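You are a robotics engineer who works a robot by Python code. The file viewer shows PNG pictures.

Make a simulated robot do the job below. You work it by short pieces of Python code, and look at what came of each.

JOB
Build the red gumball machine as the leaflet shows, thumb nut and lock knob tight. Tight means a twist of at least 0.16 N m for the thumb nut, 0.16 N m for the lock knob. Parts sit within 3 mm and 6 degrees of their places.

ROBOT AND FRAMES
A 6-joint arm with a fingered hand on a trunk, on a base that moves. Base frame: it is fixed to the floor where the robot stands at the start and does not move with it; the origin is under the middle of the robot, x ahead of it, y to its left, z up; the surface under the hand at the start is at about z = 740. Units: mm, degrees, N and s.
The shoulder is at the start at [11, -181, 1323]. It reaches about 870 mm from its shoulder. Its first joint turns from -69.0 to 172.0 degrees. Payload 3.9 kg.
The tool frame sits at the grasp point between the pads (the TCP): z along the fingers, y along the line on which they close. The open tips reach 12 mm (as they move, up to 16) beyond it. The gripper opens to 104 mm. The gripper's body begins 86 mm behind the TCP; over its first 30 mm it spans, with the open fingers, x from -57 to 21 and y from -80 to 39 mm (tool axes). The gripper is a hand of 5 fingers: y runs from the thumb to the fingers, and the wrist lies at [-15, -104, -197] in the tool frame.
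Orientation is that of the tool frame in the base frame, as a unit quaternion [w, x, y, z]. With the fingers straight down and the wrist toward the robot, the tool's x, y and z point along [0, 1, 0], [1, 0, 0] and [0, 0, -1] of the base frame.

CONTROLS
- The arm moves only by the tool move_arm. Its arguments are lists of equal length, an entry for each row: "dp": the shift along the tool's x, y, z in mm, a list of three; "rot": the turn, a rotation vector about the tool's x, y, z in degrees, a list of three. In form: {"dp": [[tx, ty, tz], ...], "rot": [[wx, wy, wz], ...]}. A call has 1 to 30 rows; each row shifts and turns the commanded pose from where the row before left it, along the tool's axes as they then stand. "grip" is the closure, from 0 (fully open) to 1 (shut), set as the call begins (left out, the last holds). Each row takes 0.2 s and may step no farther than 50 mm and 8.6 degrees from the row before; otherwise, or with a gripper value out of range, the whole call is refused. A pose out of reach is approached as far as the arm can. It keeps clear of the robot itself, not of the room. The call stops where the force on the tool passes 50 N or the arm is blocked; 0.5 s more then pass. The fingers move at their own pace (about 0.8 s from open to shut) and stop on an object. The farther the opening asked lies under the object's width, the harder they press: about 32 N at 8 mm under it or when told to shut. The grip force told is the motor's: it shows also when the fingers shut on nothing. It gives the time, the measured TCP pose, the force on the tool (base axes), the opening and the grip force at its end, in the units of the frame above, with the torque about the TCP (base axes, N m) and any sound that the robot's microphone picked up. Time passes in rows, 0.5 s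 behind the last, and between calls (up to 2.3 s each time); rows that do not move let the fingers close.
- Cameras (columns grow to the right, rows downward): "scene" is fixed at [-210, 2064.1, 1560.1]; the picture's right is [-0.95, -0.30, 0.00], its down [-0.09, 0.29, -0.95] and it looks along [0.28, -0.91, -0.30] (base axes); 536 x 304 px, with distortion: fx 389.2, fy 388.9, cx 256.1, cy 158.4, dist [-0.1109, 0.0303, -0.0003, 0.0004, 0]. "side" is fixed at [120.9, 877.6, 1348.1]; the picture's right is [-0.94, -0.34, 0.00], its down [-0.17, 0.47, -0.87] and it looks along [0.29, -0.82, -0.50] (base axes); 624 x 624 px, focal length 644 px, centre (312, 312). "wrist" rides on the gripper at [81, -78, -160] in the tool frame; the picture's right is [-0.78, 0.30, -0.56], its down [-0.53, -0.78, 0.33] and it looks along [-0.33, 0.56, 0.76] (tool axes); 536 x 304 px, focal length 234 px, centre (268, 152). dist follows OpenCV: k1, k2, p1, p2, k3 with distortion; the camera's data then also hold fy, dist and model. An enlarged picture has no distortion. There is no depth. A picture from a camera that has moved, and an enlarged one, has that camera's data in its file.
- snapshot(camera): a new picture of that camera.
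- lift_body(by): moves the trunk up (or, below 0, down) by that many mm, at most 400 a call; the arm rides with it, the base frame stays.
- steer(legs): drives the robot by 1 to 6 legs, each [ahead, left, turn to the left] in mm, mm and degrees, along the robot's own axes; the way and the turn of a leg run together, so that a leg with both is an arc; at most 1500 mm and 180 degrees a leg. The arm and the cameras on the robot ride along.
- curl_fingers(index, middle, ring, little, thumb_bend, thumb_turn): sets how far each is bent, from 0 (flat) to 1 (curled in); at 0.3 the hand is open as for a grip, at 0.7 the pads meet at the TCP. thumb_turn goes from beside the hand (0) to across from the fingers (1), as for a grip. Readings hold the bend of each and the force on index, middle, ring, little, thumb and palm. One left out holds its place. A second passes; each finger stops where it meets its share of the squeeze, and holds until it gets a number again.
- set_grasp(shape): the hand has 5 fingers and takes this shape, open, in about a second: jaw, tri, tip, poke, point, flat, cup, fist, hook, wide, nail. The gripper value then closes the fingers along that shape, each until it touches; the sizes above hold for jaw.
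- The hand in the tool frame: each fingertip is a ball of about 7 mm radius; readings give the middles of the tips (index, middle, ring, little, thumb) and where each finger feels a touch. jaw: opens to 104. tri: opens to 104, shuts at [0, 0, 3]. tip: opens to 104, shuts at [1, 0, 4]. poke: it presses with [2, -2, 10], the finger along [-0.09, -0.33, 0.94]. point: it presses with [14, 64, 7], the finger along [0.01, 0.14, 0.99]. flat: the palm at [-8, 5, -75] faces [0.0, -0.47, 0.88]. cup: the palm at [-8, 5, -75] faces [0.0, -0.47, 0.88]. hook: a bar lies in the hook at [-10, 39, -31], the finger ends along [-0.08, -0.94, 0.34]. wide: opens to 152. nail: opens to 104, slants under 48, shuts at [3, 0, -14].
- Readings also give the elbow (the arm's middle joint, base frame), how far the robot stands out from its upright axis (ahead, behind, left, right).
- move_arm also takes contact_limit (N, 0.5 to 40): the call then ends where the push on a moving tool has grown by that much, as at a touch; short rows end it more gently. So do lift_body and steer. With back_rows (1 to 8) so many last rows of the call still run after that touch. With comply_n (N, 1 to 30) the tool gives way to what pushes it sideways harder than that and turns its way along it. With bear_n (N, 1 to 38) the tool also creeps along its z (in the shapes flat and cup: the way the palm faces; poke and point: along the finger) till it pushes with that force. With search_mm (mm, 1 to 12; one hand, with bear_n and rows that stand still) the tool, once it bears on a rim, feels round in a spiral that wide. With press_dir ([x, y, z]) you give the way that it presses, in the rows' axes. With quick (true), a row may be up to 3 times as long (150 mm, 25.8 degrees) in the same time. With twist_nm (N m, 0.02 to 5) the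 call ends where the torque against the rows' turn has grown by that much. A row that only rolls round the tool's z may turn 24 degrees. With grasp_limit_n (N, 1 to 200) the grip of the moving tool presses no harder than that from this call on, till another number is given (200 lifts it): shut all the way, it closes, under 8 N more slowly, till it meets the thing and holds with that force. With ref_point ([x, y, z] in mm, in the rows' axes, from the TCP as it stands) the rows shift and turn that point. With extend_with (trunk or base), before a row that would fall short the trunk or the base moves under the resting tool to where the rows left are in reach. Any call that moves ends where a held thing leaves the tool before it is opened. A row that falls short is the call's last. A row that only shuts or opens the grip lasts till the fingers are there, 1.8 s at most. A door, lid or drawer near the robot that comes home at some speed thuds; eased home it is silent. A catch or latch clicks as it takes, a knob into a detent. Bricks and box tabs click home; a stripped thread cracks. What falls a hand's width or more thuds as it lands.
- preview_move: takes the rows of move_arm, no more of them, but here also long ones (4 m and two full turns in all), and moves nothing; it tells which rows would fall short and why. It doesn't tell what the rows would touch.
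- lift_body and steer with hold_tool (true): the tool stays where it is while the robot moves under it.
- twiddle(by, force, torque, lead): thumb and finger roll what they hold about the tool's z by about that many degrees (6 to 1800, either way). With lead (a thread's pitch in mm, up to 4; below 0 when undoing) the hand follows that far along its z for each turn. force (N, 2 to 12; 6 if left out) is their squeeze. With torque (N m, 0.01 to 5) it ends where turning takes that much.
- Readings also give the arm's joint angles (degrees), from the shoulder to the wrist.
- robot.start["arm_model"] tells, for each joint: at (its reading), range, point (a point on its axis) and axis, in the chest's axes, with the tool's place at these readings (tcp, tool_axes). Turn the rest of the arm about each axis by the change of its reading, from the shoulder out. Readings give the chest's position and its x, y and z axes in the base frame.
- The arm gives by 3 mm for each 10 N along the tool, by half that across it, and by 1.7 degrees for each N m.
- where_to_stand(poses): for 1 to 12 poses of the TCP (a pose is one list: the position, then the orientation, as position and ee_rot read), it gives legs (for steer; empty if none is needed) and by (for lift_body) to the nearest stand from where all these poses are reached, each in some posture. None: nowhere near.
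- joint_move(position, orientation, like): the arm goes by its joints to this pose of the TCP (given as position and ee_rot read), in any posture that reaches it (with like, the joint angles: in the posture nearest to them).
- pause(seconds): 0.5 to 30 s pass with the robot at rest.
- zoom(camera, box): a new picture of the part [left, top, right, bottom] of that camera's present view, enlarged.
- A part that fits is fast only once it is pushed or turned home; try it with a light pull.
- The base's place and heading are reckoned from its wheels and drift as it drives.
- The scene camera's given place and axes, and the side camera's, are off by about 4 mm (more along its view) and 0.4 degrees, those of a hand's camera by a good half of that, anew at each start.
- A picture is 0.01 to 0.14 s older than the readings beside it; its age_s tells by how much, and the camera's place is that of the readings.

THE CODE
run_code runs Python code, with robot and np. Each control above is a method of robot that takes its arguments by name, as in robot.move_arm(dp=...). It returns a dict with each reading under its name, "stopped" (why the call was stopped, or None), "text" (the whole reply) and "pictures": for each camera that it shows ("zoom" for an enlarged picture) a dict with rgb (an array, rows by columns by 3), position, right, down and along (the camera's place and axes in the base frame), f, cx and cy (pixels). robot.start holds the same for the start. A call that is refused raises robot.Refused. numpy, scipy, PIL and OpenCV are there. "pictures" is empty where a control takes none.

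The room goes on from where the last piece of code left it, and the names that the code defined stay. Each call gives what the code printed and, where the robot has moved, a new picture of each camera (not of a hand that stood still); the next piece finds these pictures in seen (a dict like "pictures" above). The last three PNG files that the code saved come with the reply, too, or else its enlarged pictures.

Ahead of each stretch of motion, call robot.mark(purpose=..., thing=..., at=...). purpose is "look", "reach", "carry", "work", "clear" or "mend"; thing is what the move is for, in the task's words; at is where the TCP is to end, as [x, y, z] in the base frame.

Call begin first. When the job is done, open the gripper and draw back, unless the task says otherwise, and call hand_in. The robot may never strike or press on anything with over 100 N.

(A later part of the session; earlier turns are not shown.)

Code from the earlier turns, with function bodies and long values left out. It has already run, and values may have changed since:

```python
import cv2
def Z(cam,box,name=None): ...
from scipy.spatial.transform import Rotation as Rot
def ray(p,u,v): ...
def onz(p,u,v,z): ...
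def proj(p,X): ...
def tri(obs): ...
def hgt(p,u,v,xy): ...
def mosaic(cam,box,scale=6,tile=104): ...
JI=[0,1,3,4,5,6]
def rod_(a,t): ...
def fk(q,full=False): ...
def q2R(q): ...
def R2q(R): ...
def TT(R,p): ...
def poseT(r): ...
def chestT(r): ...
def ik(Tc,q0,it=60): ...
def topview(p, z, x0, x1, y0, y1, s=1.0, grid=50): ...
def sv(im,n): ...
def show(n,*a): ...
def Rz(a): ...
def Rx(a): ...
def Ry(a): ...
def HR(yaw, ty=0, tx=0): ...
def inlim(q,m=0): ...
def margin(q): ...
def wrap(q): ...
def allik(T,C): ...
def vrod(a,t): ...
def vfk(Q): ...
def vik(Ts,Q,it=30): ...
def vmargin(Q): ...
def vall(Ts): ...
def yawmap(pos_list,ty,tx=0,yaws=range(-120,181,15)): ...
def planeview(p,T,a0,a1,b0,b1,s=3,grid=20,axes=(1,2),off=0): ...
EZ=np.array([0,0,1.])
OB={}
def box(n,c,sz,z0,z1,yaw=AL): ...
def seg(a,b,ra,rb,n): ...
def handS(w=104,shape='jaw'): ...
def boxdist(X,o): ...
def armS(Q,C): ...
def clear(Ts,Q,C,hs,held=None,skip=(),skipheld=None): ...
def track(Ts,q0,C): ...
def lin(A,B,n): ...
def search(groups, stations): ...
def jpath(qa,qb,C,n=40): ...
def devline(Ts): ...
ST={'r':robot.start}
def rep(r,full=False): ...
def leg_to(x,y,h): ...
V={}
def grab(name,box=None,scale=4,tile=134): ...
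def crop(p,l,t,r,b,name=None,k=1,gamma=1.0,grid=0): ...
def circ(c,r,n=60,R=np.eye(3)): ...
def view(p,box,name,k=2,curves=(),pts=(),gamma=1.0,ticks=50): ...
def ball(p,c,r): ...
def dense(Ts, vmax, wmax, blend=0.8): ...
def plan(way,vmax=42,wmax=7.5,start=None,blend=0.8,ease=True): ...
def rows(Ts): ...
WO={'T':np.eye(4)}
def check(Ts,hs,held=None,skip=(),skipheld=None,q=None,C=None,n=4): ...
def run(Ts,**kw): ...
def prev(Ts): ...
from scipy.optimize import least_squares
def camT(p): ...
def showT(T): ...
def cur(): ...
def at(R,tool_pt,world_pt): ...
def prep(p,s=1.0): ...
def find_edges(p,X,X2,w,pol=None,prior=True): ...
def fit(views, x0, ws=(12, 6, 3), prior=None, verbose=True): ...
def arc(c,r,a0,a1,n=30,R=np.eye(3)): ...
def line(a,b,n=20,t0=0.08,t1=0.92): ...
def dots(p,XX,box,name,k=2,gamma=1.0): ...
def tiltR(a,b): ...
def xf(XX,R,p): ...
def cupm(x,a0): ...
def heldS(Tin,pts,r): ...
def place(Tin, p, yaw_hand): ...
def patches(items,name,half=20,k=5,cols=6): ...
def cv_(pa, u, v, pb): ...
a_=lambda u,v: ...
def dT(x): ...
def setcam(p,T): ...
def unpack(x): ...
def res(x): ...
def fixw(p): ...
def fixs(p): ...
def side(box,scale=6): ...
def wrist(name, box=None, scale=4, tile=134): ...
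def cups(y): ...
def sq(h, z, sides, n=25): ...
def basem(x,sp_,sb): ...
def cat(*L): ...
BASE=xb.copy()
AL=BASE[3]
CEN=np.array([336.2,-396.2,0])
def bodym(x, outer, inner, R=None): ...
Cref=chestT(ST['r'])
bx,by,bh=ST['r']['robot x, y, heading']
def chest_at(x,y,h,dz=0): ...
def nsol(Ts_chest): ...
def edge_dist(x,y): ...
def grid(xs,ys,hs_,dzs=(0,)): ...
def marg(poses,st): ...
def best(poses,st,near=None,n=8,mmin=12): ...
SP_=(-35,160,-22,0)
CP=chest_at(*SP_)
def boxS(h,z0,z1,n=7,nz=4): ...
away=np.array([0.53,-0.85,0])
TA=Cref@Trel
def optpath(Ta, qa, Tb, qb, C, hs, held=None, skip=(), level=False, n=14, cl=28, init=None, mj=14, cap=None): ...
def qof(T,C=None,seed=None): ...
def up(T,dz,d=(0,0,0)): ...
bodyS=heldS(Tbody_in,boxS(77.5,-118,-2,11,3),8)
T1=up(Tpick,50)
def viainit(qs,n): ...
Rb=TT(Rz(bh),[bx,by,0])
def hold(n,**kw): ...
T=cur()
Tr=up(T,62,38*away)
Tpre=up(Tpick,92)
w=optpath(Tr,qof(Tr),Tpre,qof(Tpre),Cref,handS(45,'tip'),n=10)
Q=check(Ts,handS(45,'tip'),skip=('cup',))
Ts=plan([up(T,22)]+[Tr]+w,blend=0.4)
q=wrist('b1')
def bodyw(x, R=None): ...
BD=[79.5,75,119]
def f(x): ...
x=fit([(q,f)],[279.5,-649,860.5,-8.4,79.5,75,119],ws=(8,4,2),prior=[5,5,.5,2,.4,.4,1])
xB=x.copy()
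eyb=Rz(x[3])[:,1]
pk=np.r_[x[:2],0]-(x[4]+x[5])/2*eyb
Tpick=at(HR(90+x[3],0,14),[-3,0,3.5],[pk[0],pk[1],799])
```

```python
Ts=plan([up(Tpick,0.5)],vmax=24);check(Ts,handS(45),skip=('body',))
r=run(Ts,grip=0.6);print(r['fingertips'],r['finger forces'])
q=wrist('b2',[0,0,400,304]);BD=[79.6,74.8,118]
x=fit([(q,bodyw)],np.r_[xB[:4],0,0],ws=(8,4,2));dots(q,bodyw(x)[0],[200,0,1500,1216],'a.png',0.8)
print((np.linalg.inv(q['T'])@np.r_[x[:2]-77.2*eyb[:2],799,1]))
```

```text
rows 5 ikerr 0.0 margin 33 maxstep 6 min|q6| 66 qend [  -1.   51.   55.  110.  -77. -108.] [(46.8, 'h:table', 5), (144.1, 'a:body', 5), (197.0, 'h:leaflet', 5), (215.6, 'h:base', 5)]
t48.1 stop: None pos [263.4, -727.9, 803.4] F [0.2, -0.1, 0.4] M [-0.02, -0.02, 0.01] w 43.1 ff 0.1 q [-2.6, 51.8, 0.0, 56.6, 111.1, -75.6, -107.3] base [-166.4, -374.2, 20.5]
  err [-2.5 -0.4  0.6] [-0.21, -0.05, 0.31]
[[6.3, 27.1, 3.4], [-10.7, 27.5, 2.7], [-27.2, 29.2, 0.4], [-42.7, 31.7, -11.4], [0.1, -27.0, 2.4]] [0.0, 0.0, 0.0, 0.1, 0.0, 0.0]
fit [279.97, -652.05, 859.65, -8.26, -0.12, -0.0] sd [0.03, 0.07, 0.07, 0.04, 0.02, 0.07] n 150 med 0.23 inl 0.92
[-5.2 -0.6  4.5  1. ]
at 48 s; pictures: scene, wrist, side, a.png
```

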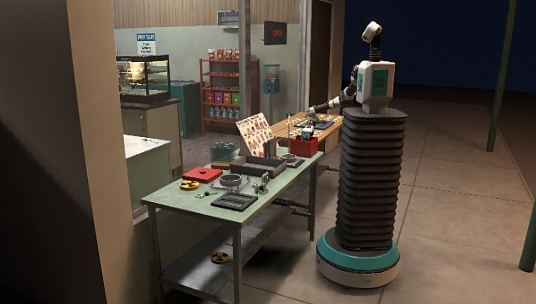

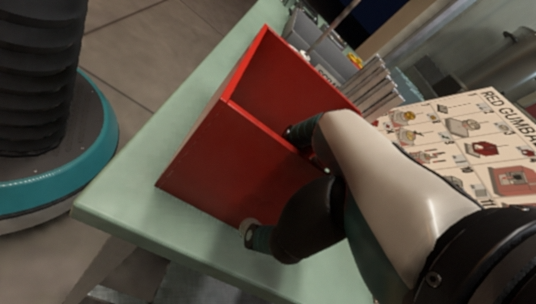

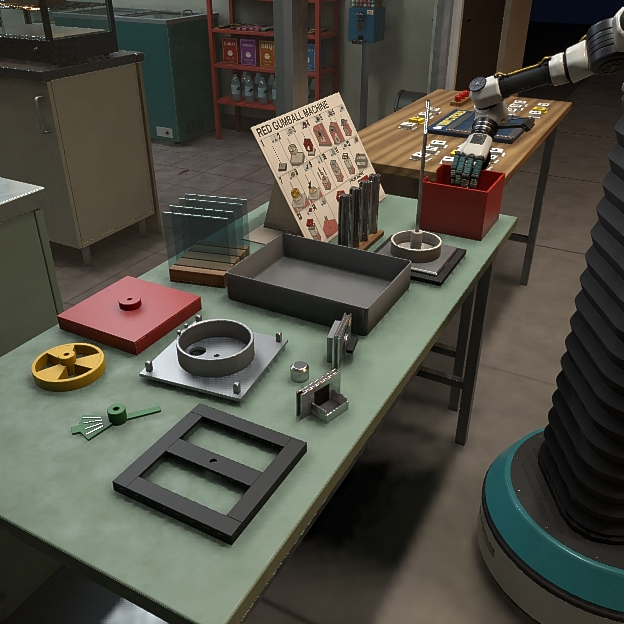

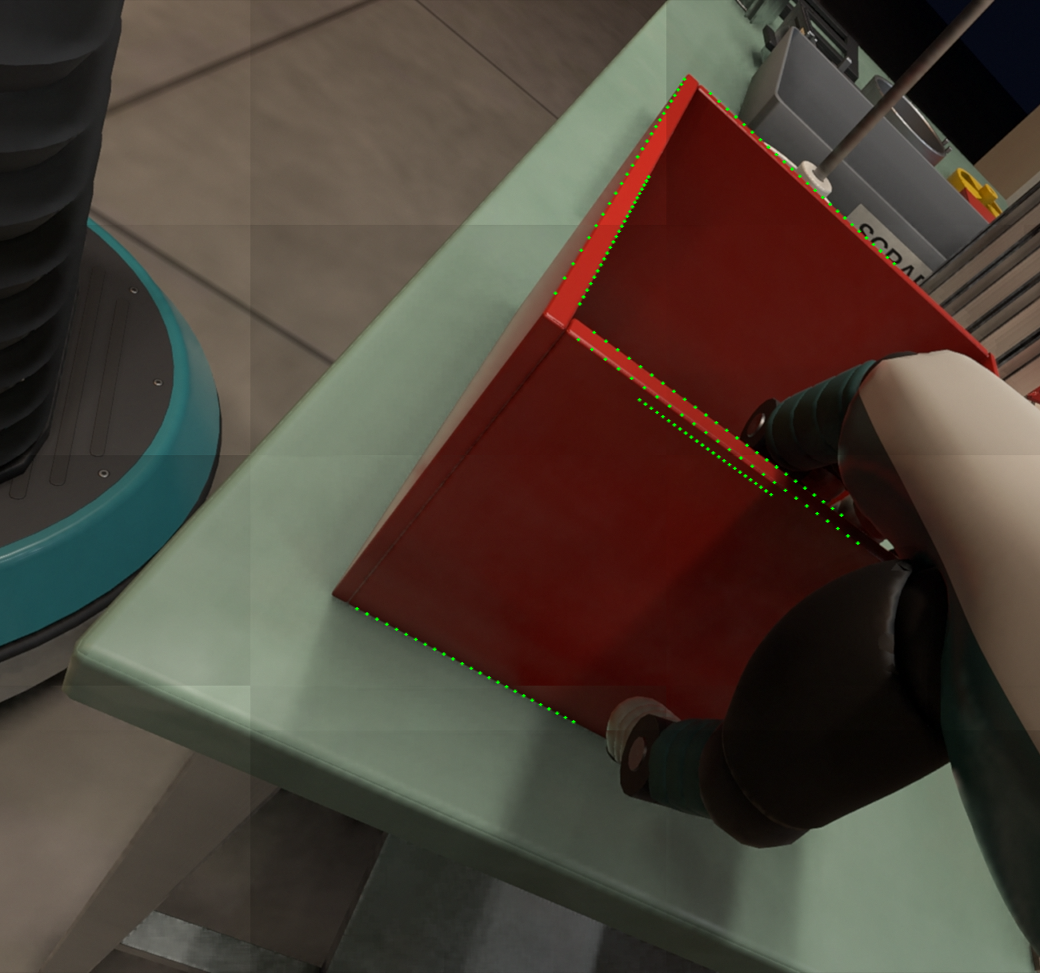

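```python
def bodyw(x):
    ho,hi,H=BD
    L=cat(sq(ho,0,[('F',(-72,72)),('R',(-72,-20))]),sq(hi,0,[('F',(-70,-5)),('R',(-70,-25))]),sq(ho,0,[('L',(-70,20))]),sq(ho,-H,[('R',(-72,0))]),line([-ho,ho,0],[-ho,ho,-H],20,0.05,0.1),line([-ho,-ho,0],[-ho,-ho,-H],20))
    return xf(L,tiltR(x[4],x[5])@Rz(x[3]),x[:3])
def x2T(x): return TT(tiltR(x[4],x[5])@Rz(x[3]),x[:3])
def T2x(T):
    u=T[:3,2];rv=np.cross(EZ,u);rv=rv/ max(np.linalg.norm(rv),1e-12)*np.arccos(np.clip(u[2],-1,1));R=Rot.from_rotvec(rv).as_matrix().T@T[:3,:3]
    return np.r_[T[:3,3],np.degrees(np.arctan2(R[1,0],R[0,0])),np.degrees(rv[:2])]
Tbody_in=np.linalg.inv(q['T'])@x2T(x)
r=hold(1,grip=1.0,grasp_limit_n=200);print(r['fingertips'],r['finger forces'])
r=hold(2);print(r['fingertips'],r['finger forces'])
robot.mark(purpose='carry',thing='red body',at=[347,-320,815])
r=run(plan([up(cur(),35)],vmax=10));print(r['text'])
q=wrist('b3',[0,0,400,304]);x=fit([(q,bodyw)],T2x(q['T']@Tbody_in),ws=(25,12,5,2));dots(q,bodyw(x)[0],[200,0,1500,1216],'a.png',0.8)
Z('side',[405,130,525,250],'b.png');
```

```text
t50.1 stop: None pos [263.8, -727.4, 803.6] F [0.3, 2.7, 0.3] M [-0.05, 0.01, 0.14] w 0.0 ff 31.4 q [-2.6, 51.8, 0.0, 56.8, 110.9, -75.6, -107.3] base [-166.4, -374.1, 20.5]
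[[6.8, 4.5, 3.8], [-11.6, 6.0, 3.9], [-28.1, 5.4, 0.7], [-42.9, 8.6, -12.1], [0.0, -8.8, 2.8]] [9.5, 4.1, 2.5, 1.8, 15.5, 0.0]
t50.6 stop: None pos [263.5, -727.8, 803.4] F [1.2, 1.5, 0.7] M [-0.09, 0.02, 0.24] w 0.0 ff 31.6 q [-2.5, 51.8, 0.0, 56.7, 110.7, -75.7, -107.3] base [-166.4, -374.2, 20.5]
[[5.8, 5.4, 3.9], [-11.6, 6.0, 3.9], [-28.1, 5.4, 0.7], [-42.9, 8.6, -12.1], [0.2, -8.2, 1.7]] [17.4, 7.3, 5.0, 2.7, 31.0, 0.1]
t52.3 stop: None pos [263.8, -728.7, 839.3] F [0.5, -0.6, -9.4] M [-0.65, 0.14, 0.0] w 0.0 ff 32.2 q [-10.2, 58.4, 0.0, 66.7, 118.5, -71.0, -102.8] base [-166.4, -374.1, 20.5]
  err [-0.3 -0.9  0.2] [0.11, 0.17, -0.44]
time_s: 52.3
position: [263.8, -728.7, 839.3]
ee_rot: [0.009, 0.072, 0.99, 0.119]
force: [0.5, -0.6, -9.4]
moment: [-0.65, 0.14, 0.0]
width: 0.0
finger_force: 32.2
shape: jaw
bend: [0.7, 0.71, 0.71, 0.71, 0.69, 1.0]
finger forces: [23.4, 5.9, 3.5, 0.6, 33.4, 0.1]
fingertips: [[6.0, 5.1, 4.2], [-10.6, 4.1, 2.6], [-27.8, 4.6, 0.0], [-42.4, 6.9, -13.7], [1.2, -8.9, 2.8]]
touch: [[7.5, 0.9, 3.1], [-9.6, 0.0, 2.0], [-27.8, -0.8, -2.1], [-41.4, 2.3, -14.2], [0.3, -4.8, 4.0]]
joint angles: [-10.2, 58.4, 0.0, 66.7, 118.5, -71.0, -102.8]
elbow: [-2.9, -806.9, 1176.9]
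joints allow a turn about the tool's z of: [50.0, -80.0]
trunk travel left (down, up): [-454.0, 3.0]
robot x, y, heading: [-166.4, -374.1, 20.5]
stands out: [345.0, 317.0, 284.0, 677.0]
chest position: [-197.6, -389.4, 1353.0]
chest axes: [[0.9383, 0.3458, -0.0004], [-0.3458, 0.9383, 0.0026], [0.0012, -0.0023, 1.0]]
fit [280.74, -649.59, 889.95, -8.94, -2.75, 0.26] sd [0.1, 0.27, 0.18, 0.08, 0.05, 0.05] n 99 med 0.91 inl 0.67
at 52 s; pictures: scene, wrist, side, a.png, b.png
```

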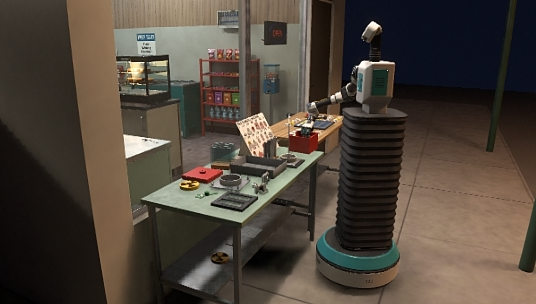

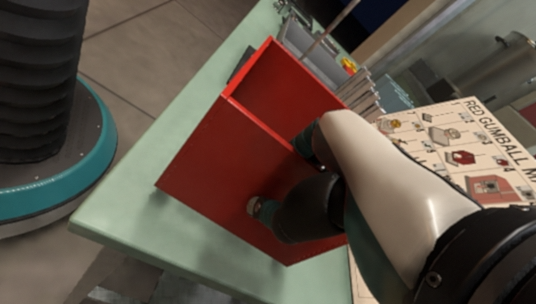

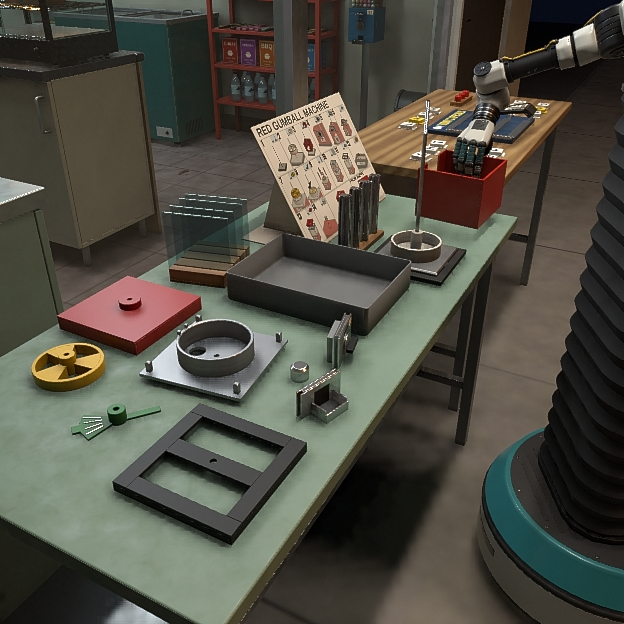

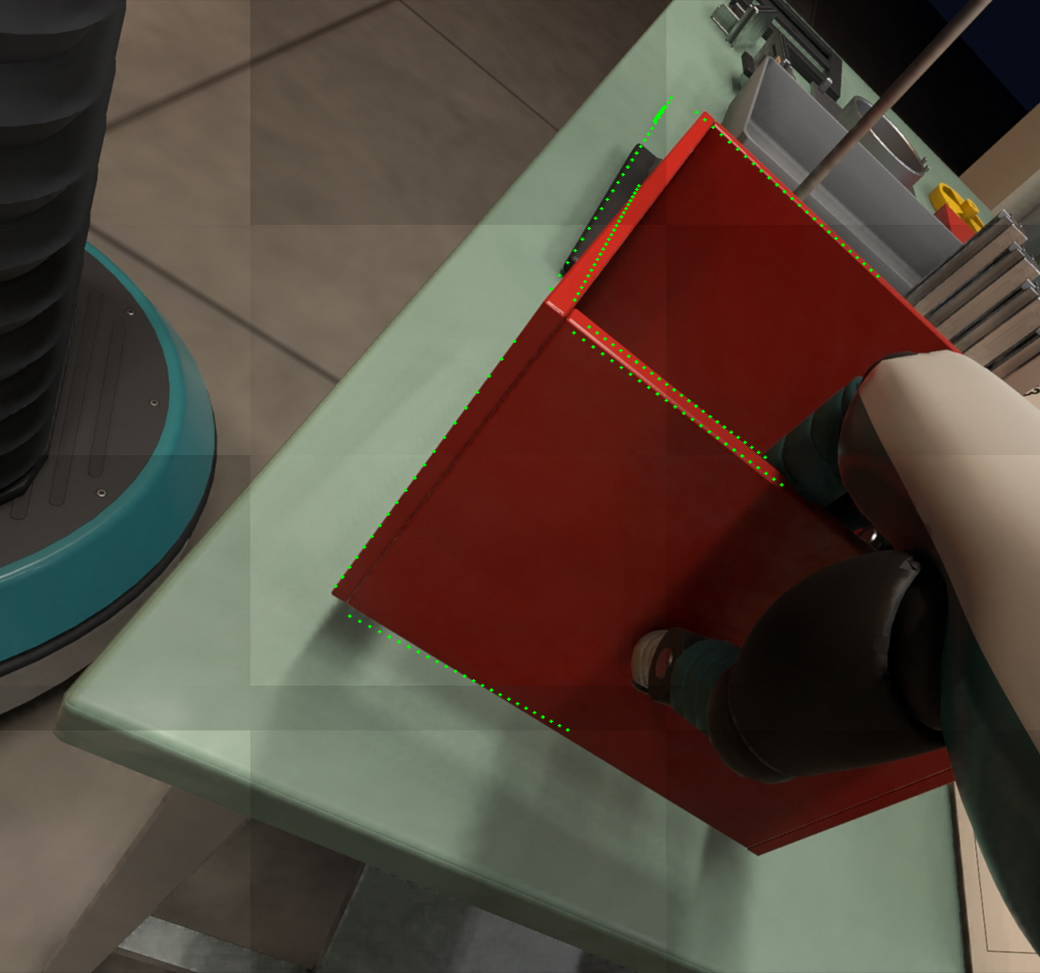

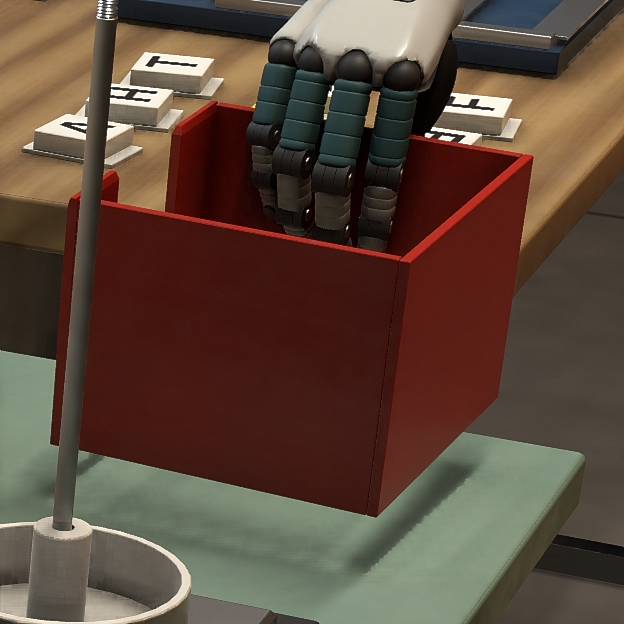

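```python
def pnp(obs,x0):
    def res(x):
        T=x2T(x);return np.concatenate([proj(p,T[:3,:3]@np.array(X)+T[:3,3])-np.array(uv) for p,X,uv in obs])
    s=least_squares(res,x0);print('pnp',s.x.round(2).tolist(),np.abs(s.fun).max().round(1));return s.x
ho,hi,H=BD
x=pnp([(q,[-ho,-ho,0],(883.7,377.5)),(q,[-ho,ho,0],(1082.5,140)),(q,[-ho,-ho,-H],(615,742.5)),(q,[ho,-ho,-H],(1147.5,1068.7))],x)
def bodyw(x):
    ho,hi,H=BD
    L=cat(sq(ho,0,[('F',(-72,72)),('R',(-72,-20))]),sq(hi,0,[('F',(-70,70)),('R',(-70,-25))]),sq(ho,0,[('L',(-70,20))]),sq(ho,-H,[('R',(-72,75))]),line([ho,-ho,-H],[ho,-ho,-H+50],20),line([-ho,-ho,0],[-ho,-ho,-H],20))
    return xf(L,tiltR(x[4],x[5])@Rz(x[3]),x[:3])
x=fit([(q,bodyw)],x,ws=(5,3,2));dots(q,bodyw(x)[0],[500,100,1400,1116],'a.png',1)
Tbody_in=np.linalg.inv(q['T'])@x2T(x);showT(Tbody_in)
print(np.linalg.inv(x2T(x))@np.r_[q['T'][:3,3],1])
r=rep(robot.pause(seconds=2));q2=wrist('b4',[100,0,400,304]);x2=fit([(q2,bodyw)],x,ws=(5,3,2));showT(np.linalg.inv(q2['T'])@x2T(x2));print(r['finger forces'])
```

```text
pnp [286.35, -653.84, 890.56, -13.07, -2.24, 0.43] 1.7
fit [285.99, -653.09, 889.86, -13.15, -2.72, 0.22] sd [0.04, 0.05, 0.05, 0.03, 0.02, 0.03] n 190 med 0.25 inl 0.91
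[-10.97, 87.48, -31.24] [-7.37, 177.15, 25.57]
[ -4.8 -75.7 -54.7   1. ]
t54.3 stop: None pos [264.9, -726.8, 840.0] F [0.3, 0.5, -9.1] M [-0.67, 0.14, -0.03] w 0.0 ff 31.5 q [-10.3, 58.5, 0.0, 67.0, 118.6, -70.9, -102.7] base [-166.4, -374.2, 20.5]
fit [285.54, -651.72, 889.11, -12.59, -2.07, 0.16] sd [0.05, 0.06, 0.06, 0.04, 0.02, 0.04] n 147 med 0.04 inl 0.99
[-10.38, 86.84, -29.69] [-6.63, 177.45, 24.68]
[22.7, 5.9, 4.1, 0.7, 33.1, 0.0]
at 54 s; pictures: scene, wrist, side, a.png
```

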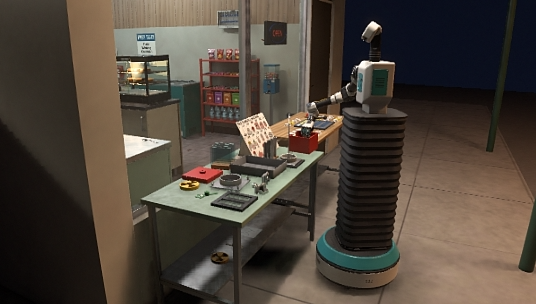

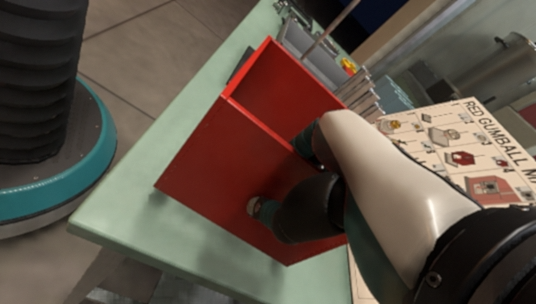

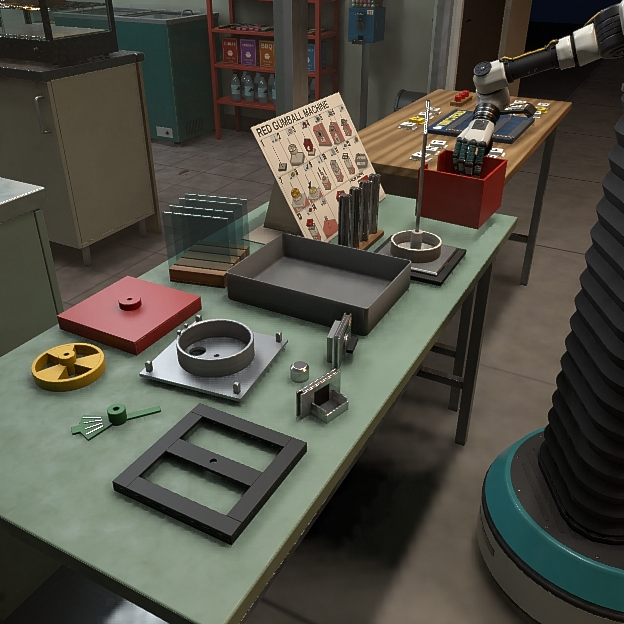

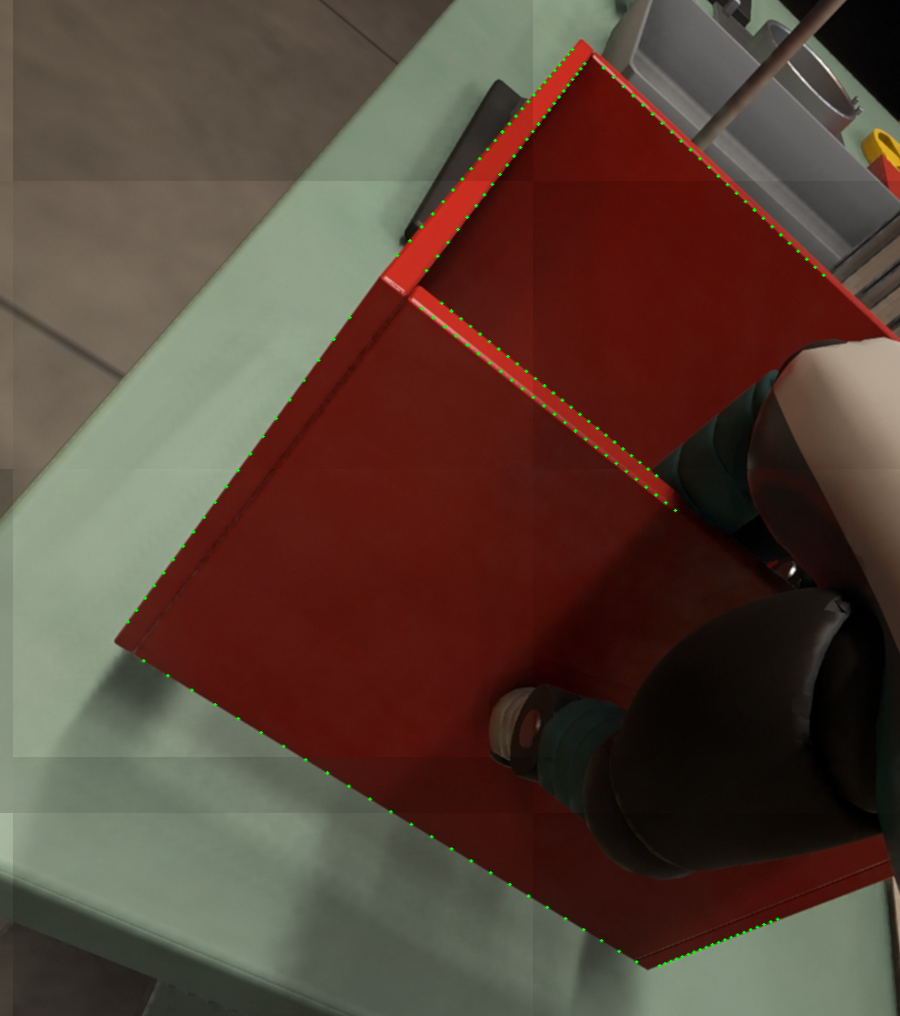

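```python
q2=wrist('b4',[0,0,400,304]);x2=fit([(q2,bodyw)],x,ws=(5,3,2));showT(np.linalg.inv(q2['T'])@x2T(x2));showT(Tbody_in)
a=cv2.cvtColor(V['b3']['rgb'],cv2.COLOR_RGB2GRAY);b=cv2.cvtColor(q2['rgb'],cv2.COLOR_RGB2GRAY)
im=np.stack([a,b,b],-1)[100:1116,500:1400];sv(np.clip(im*1.6,0,255).astype(np.uint8),'a.png')
```

```text
fit [285.55, -651.72, 889.11, -12.59, -2.07, 0.16] sd [0.05, 0.06, 0.06, 0.04, 0.02, 0.05] n 145 med 0.05 inl 0.99
[-10.38, 86.84, -29.69] [-6.63, 177.46, 24.68]
[-10.97, 87.48, -31.24] [-7.37, 177.15, 25.57]
at 54 s; pictures: a.png
```

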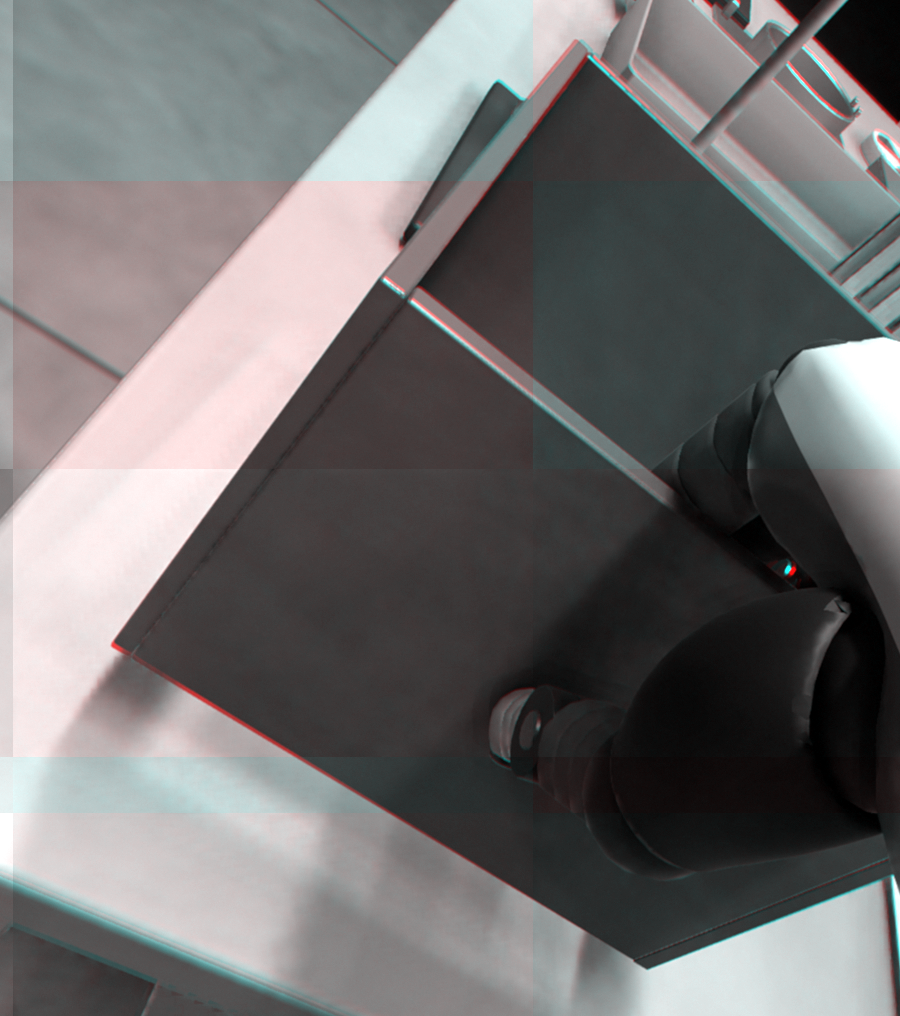

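```python
Tbody_in=np.linalg.inv(q2['T'])@x2T(x2)
def handfor(Tin,p,yaw): return TT(Rz(yaw),p)@np.linalg.inv(Tin)
OB.pop('body',None)
bodyS=heldS(Tbody_in,boxS(77.5,-118,-2,11,3),8)
Ttop=handfor(Tbody_in,[CEN[0],CEN[1],1226],AL+180);print(nsol((np.linalg.inv(CP)@Ttop)[None]))
Cref=chestT(ST['r']);TA=Cref@np.linalg.inv(CP)@Ttop
T1=handfor(Tbody_in,[290,-652,975],-13)
qs=[qof(T1)]+[qof(Rb@TT(HR(v[3],0,16),v[:3])) for v in [(480,-430,1030,60),(540,-300,1180,55),(620,-300,1180,0)]]+[qof(TA)]
w=optpath(T1,qs[0],TA,qs[-1],Cref,handS(4),bodyS,level=True,init=viainit(qs,16),n=16,cl=40)
Ts=plan([T1]+w,blend=0.6,vmax=34,wmax=7);Q=check(Ts,handS(4),bodyS);prev(Ts);print(Q[:,1].round())
```

```text
(array([[  42.9,   -9.4,    0. ,   85.5,  -59.3, -100.7,   49.6]]), array([13.6]))
rows 29 ikerr 0.0 margin 14 maxstep 10 min|q6| 64 qend [  43.   -9.   86.  -59. -101.   50.] [(20.0, 'p:table', 0), (35.8, 'p:leaflet', 13), (37.2, 'p:post3', 7), (69.9, 'p:post2', 8)]
every row is in reach
fingertips at the last pose, as now bent (base frame): [[453.0, -471.0, 1170.0], [440.0, -480.0, 1171.0], [426.0, -490.0, 1174.0], [414.0, -499.0, 1186.0], [441.0, -463.0, 1167.0]]
[58. 61. 68. 75. 74. 72. 69. 66. 64. 61. 58. 56. 53. 49. 45. 41. 37. 32. 28. 23. 18. 13.  9.  5.  1. -2. -5. -7. -9. -9.]
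at 54 s; pictures: scene, wrist, side
```

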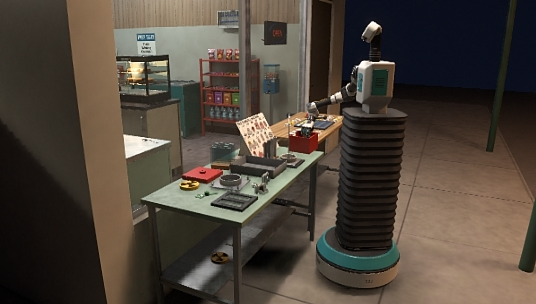

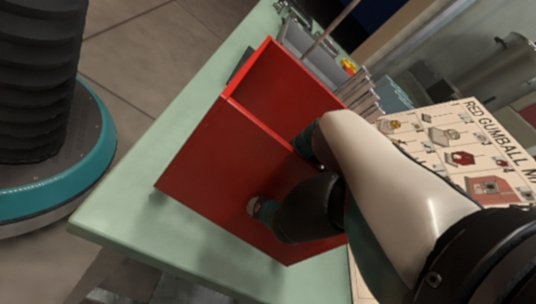

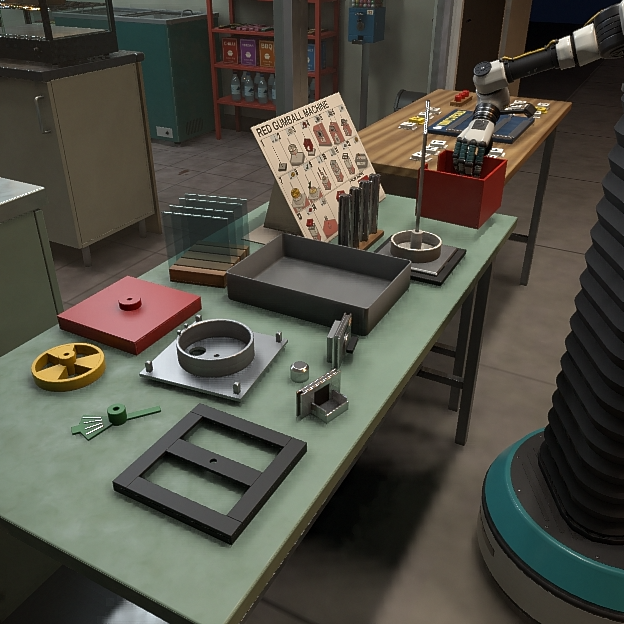

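```python
r=run(Ts);print(r['finger forces'])
q=wrist('b5',[0,0,400,304]);x=fit([(q,bodyw)],T2x(q['T']@Tbody_in),ws=(10,5,2));showT(np.linalg.inv(q['T'])@x2T(x));dots(q,bodyw(x)[0],[200,0,1500,1216],'a.png',0.8)
```

```text
t60.9 stop: None pos [447.8, -469.5, 1172.8] F [-0.5, 0.1, -9.2] M [0.53, 0.4, -0.03] w 0.0 ff 32.2 q [43.0, -9.1, 0.0, 85.4, -58.7, -101.1, 49.7] base [-166.4, -374.2, 20.5]
  err [ 3.4 -0.5 -1.1] [0.4, 0.34, -0.13]
[23.4, 4.8, 2.4, 2.1, 32.7, 0.0]
fit [486.38, -536.46, 1224.81, -145.25, 0.98, 0.79] sd [0.07, 0.09, 0.05, 0.06, 0.05, 0.06] n 146 med 0.47 inl 0.78
[-10.68, 87.1, -30.63] [-6.09, 177.34, 25.7]
at 61 s; pictures: scene, wrist, side, a.png
```

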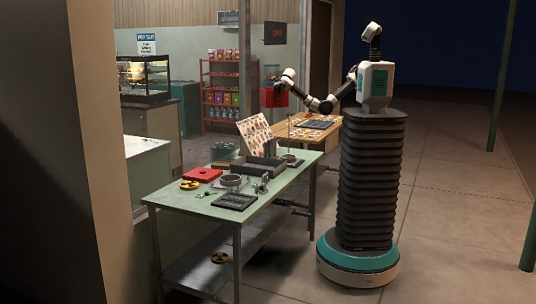

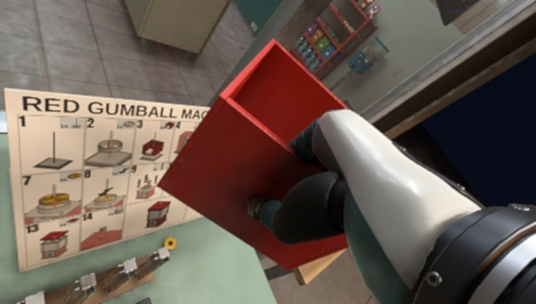

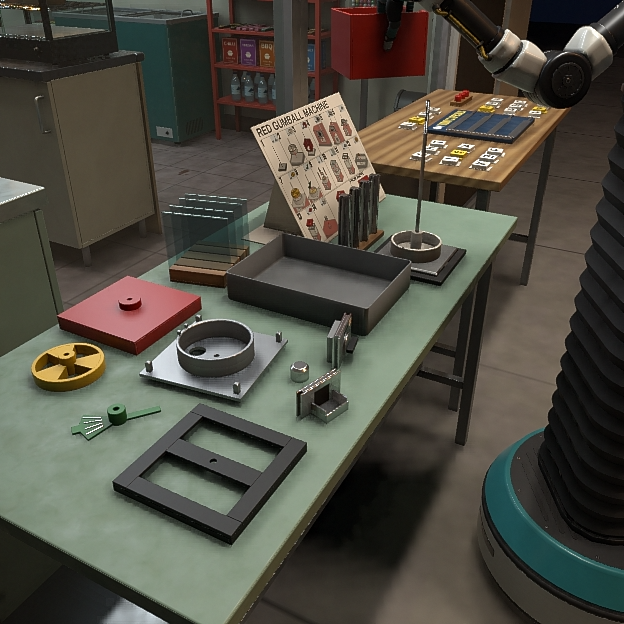

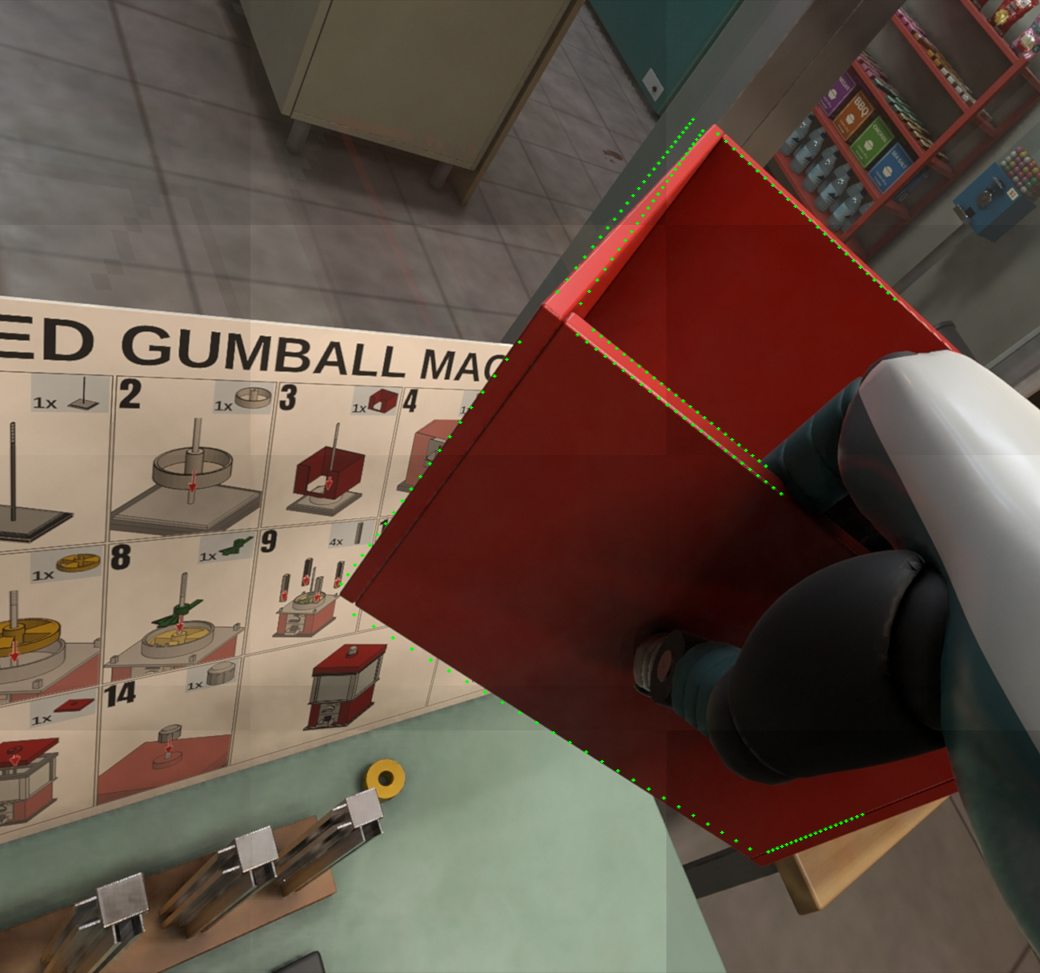

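```python
d_=lambda u,v:(u/0.8+200,v/0.8)
x=pnp([(q,[-ho,-ho,0],d_(545,305)),(q,[-ho,ho,0],d_(716,124)),(q,[-ho,-ho,-H],d_(340,595)),(q,[ho,-ho,-H],d_(763,865))],x)
x=fit([(q,bodyw)],x,ws=(5,3,2));showT(np.linalg.inv(q['T'])@x2T(x))
Tbody_in=np.linalg.inv(q['T'])@x2T(x)
print((x2T(x)@np.c_[np.array([[a*ho,b*ho,-H] for a in (-1,1) for b in (-1,1)]),np.ones(4)].T)[2])
def check_steer(x,y,h,hs,held=None,n=12):
    r=ST['r'];bx,by,bh=r['robot x, y, heading'];lg=leg_to(x,y,h);B0=TT(Rz(bh),[bx,by,0]);out=[];T=cur();C=chestT(r);Q=np.array([r['joint angles']])
    for t in np.linspace(0,1,n):
        th=np.radians(lg[2]*t);Vm=np.eye(2) if abs(th)<1e-4 else np.array([[np.sin(th),-(1-np.cos(th))],[1-np.cos(th),np.sin(th)]])/th
        D=WO['T']@B0@TT(Rz(lg[2]*t),np.r_[Vm@np.array(lg[:2])*t,0]);M=D@np.linalg.inv(B0)
        out.append((clear([M@T],Q,M@C,hs,held)[0],round(edge_dist(*D[:2,3]))))
    print('steer',np.round(lg,1),'clear',min(o[0] for o in out),'edge',min(o[1] for o in out));return lg
lg=check_steer(*SP_[:3],handS(4),heldS(Tbody_in,boxS(77.5,-118,-2,21,3),2),n=30)
```

```text
pnp [482.94, -537.19, 1226.03, -147.81, -0.02, 0.93] 1.5
fit [483.08, -536.54, 1226.28, -147.78, -0.11, 0.96] sd [0.05, 0.06, 0.06, 0.04, 0.04, 0.05] n 189 med 0.48 inl 0.96
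[-13.3, 85.55, -32.58] [-9.79, 176.23, 24.3]
[1107.7 1106.5 1110.1 1108.9]
steer [127.3 548.4 -42.5] clear (23.6, 'p:rod', 0) edge 316
at 61 s; pictures: none, as the robot has not moved
```

```python
r=rep(robot.steer(legs=[lg]));print(r['finger forces'])
q=wrist('b6');x=fit([(q,bodyw)],T2x(q['T']@Tbody_in),ws=(10,5,2));showT(np.linalg.inv(q['T'])@x2T(x))
dots(q,np.vstack([bodyw(x)[0],basem(BASE,[('F',(-70,70)),('L',(-70,70)),('B',(-70,70)),('R',(-70,70))],[])[0]]),[0,0,1500,1216],'a.png',0.8)
sc_=side([370,0,500,130]);dots(sc_,xf(cat(sq(ho,0,[(s_,(-79,79)) for s_ in 'FBLR']),sq(ho,-H,[(s_,(-79,79)) for s_ in 'FBLR'])),x2T(x)[:3,:3],x[:3])[0],[0,0,780,780],'b.png',1)
```

```text
t64.3 stop: None pos [343.2, -345.8, 1172.1] F [1.1, 0.0, -8.8] M [0.63, -0.13, -0.02] w 0.0 ff 32.1 q [42.5, -9.2, 0.0, 85.6, -59.3, -100.4, 49.7] base [-30.6, 156.4, -24.0]
[23.3, 5.1, 2.1, 2.2, 32.4, 0.1]
fit [322.95, -417.92, 1225.68, 167.66, 0.34, 0.81] sd [0.03, 0.08, 0.04, 0.04, 0.02, 0.05] n 190 med 0.28 inl 0.96
[-13.06, 85.94, -31.87] [-9.98, 176.1, 24.83]
at 64 s; pictures: scene, wrist, side, a.png, b.png
```

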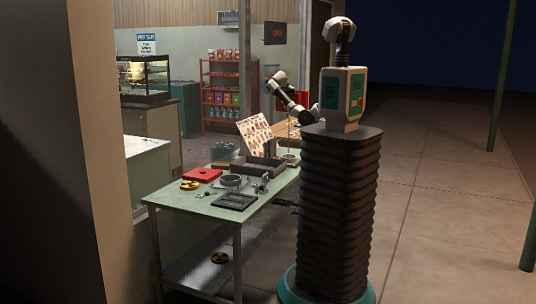

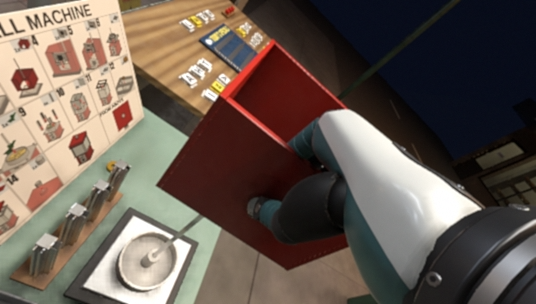

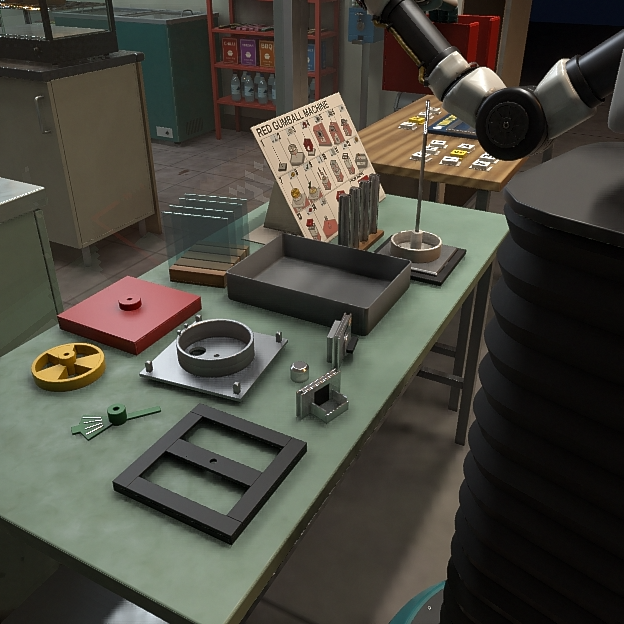

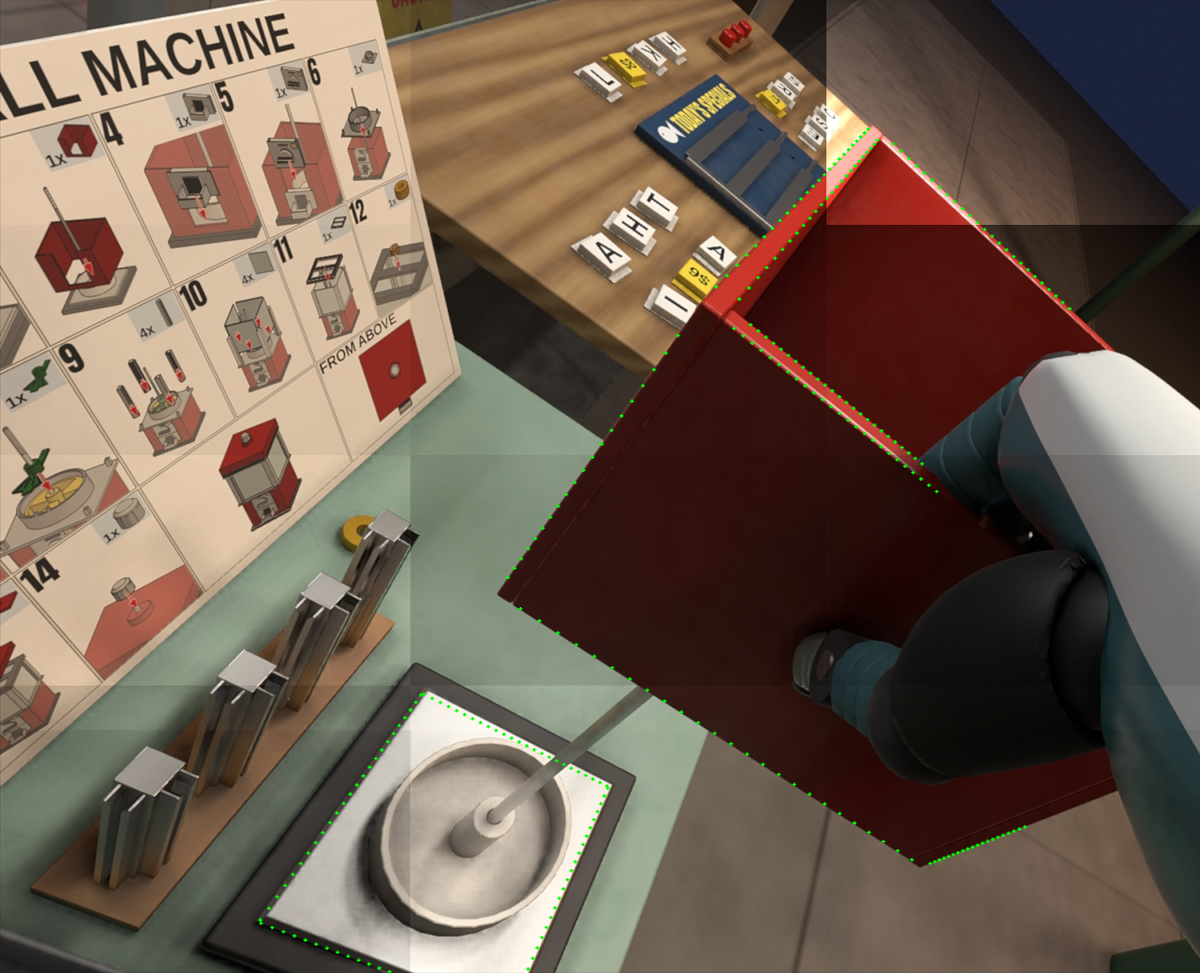

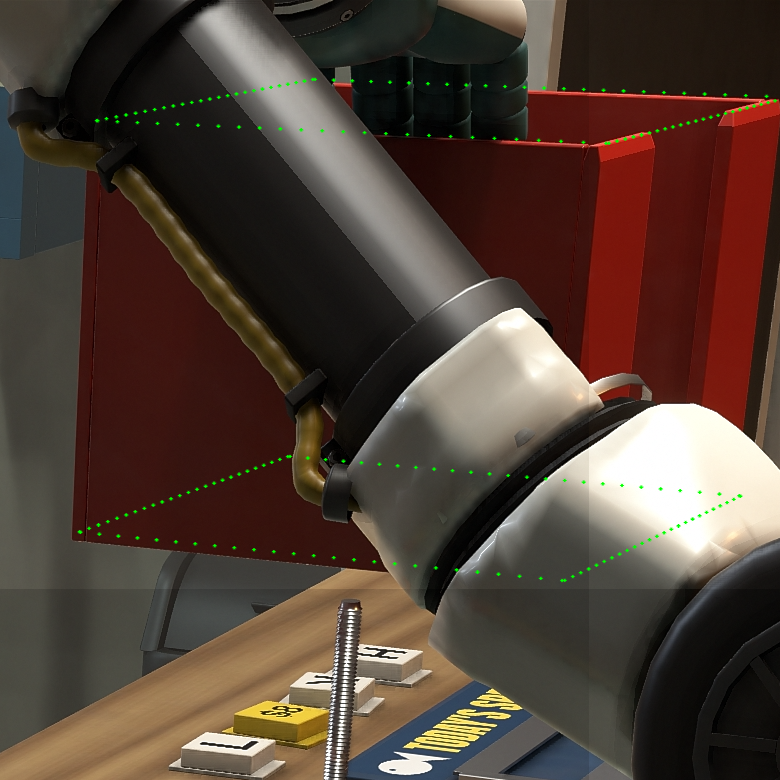

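```python
OD={'T':np.eye(4)}   # world <- odometry; all planning is in the world frame from here on
_cur0=cur
def cur(): return OD['T']@_cur0()
_chestT0=chestT
def chestT(r): return OD['T']@_chestT0(r)
def basew():
    bx,by,bh=ST['r']['robot x, y, heading'];B=OD['T']@TT(Rz(bh),[bx,by,0]);return np.array([B[0,3],B[1,3],np.degrees(np.arctan2(B[1,0],B[0,0]))])
def leg_to(x,y,h):
    bx,by,bh=basew();d=Rz(-bh)[:2,:2]@np.array([x-bx,y-by]);th=np.radians(h-bh)
    Vm=np.eye(2) if abs(th)<1e-4 else np.array([[np.sin(th),-(1-np.cos(th))],[1-np.cos(th),np.sin(th)]])/th
    v=np.linalg.solve(Vm,d);return [float(v[0]),float(v[1]),float(h-bh)]
def check_steer(x,y,h,hs,held=None,n=20,skip=()):
    r=ST['r'];bx,by,bh=basew();lg=leg_to(x,y,h);B0=TT(Rz(bh),[bx,by,0]);out=[];T=cur();C=chestT(r);Q=np.array([r['joint angles']])
    for t in np.linspace(0,1,n):
        th=np.radians(lg[2]*t);Vm=np.eye(2) if abs(th)<1e-4 else np.array([[np.sin(th),-(1-np.cos(th))],[1-np.cos(th),np.sin(th)]])/th
        D=B0@TT(Rz(lg[2]*t),np.r_[Vm@np.array(lg[:2])*t,0]);M=D@np.linalg.inv(B0)
        out.append((clear([M@T],Q,M@C,hs,held,skip)[0][:2]+(round(t,2),),round(edge_dist(*D[:2,3]))))
    print('steer',np.round(lg,1),'clear',min(o[0] for o in out),'edge',min(o[1] for o in out));return lg
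def localize(q,XX,ws=(12,6,3,2),pivot=None,prior=(20,20,2),apply=True):
    pv=np.r_[(XX[0].mean(0) if pivot is None else pivot)[:2],0]
    M=lambda x:TT(Rz(x[2]),pv+[x[0],x[1],0])@TT(np.eye(3),-pv)
    x=fit([(q,lambda x:xf(XX,M(x)[:3,:3],M(x)[:3,3]))],[0,0,0],ws=ws,prior=prior)
    D=np.linalg.inv(M(x))
    if apply:
        OD['T']=D@OD['T'];q.update(setcam(q,D@camT(q)));q['T']=D@q['T']
    return x
LM=cat(basem(BASE,[('F',(-65,65)),('L',(-20,65)),('B',(-65,65)),('R',(-65,65))],[('B',(-85,85)),('R',(-85,85)),('F',(-85,50))]),arc([CEN[0],CEN[1],794.3],49.45,0,360,50))
x=localize(q,LM)
dots(q,LM[0],[200,780,860,1216],'a.png',1.8);print(basew())
xq=fit([(q,bodyw)],T2x(q['T']@Tbody_in),ws=(6,3,2));Tbody_in=np.linalg.inv(q['T'])@x2T(xq)
dots(sc_,xf(cat(sq(ho,0,[(s_,(-79,79)) for s_ in 'FBLR']),sq(ho,-H,[(s_,(-79,79)) for s_ in 'FBLR'])),x2T(xq)[:3,:3],xq[:3])[0],[0,0,780,780],'b.png',1)
```

```text
fit [-1.97, -2.83, -0.35] sd [0.04, 0.06, 0.07] n 214 med 0.48 inl 0.98
[-32.1 157.  -23.6]
fit [324.97, -415.18, 1225.67, 168.01, 0.34, 0.81] sd [0.03, 0.08, 0.04, 0.04, 0.02, 0.05] n 189 med 0.27 inl 0.98
at 64 s; pictures: a.png, b.png
```

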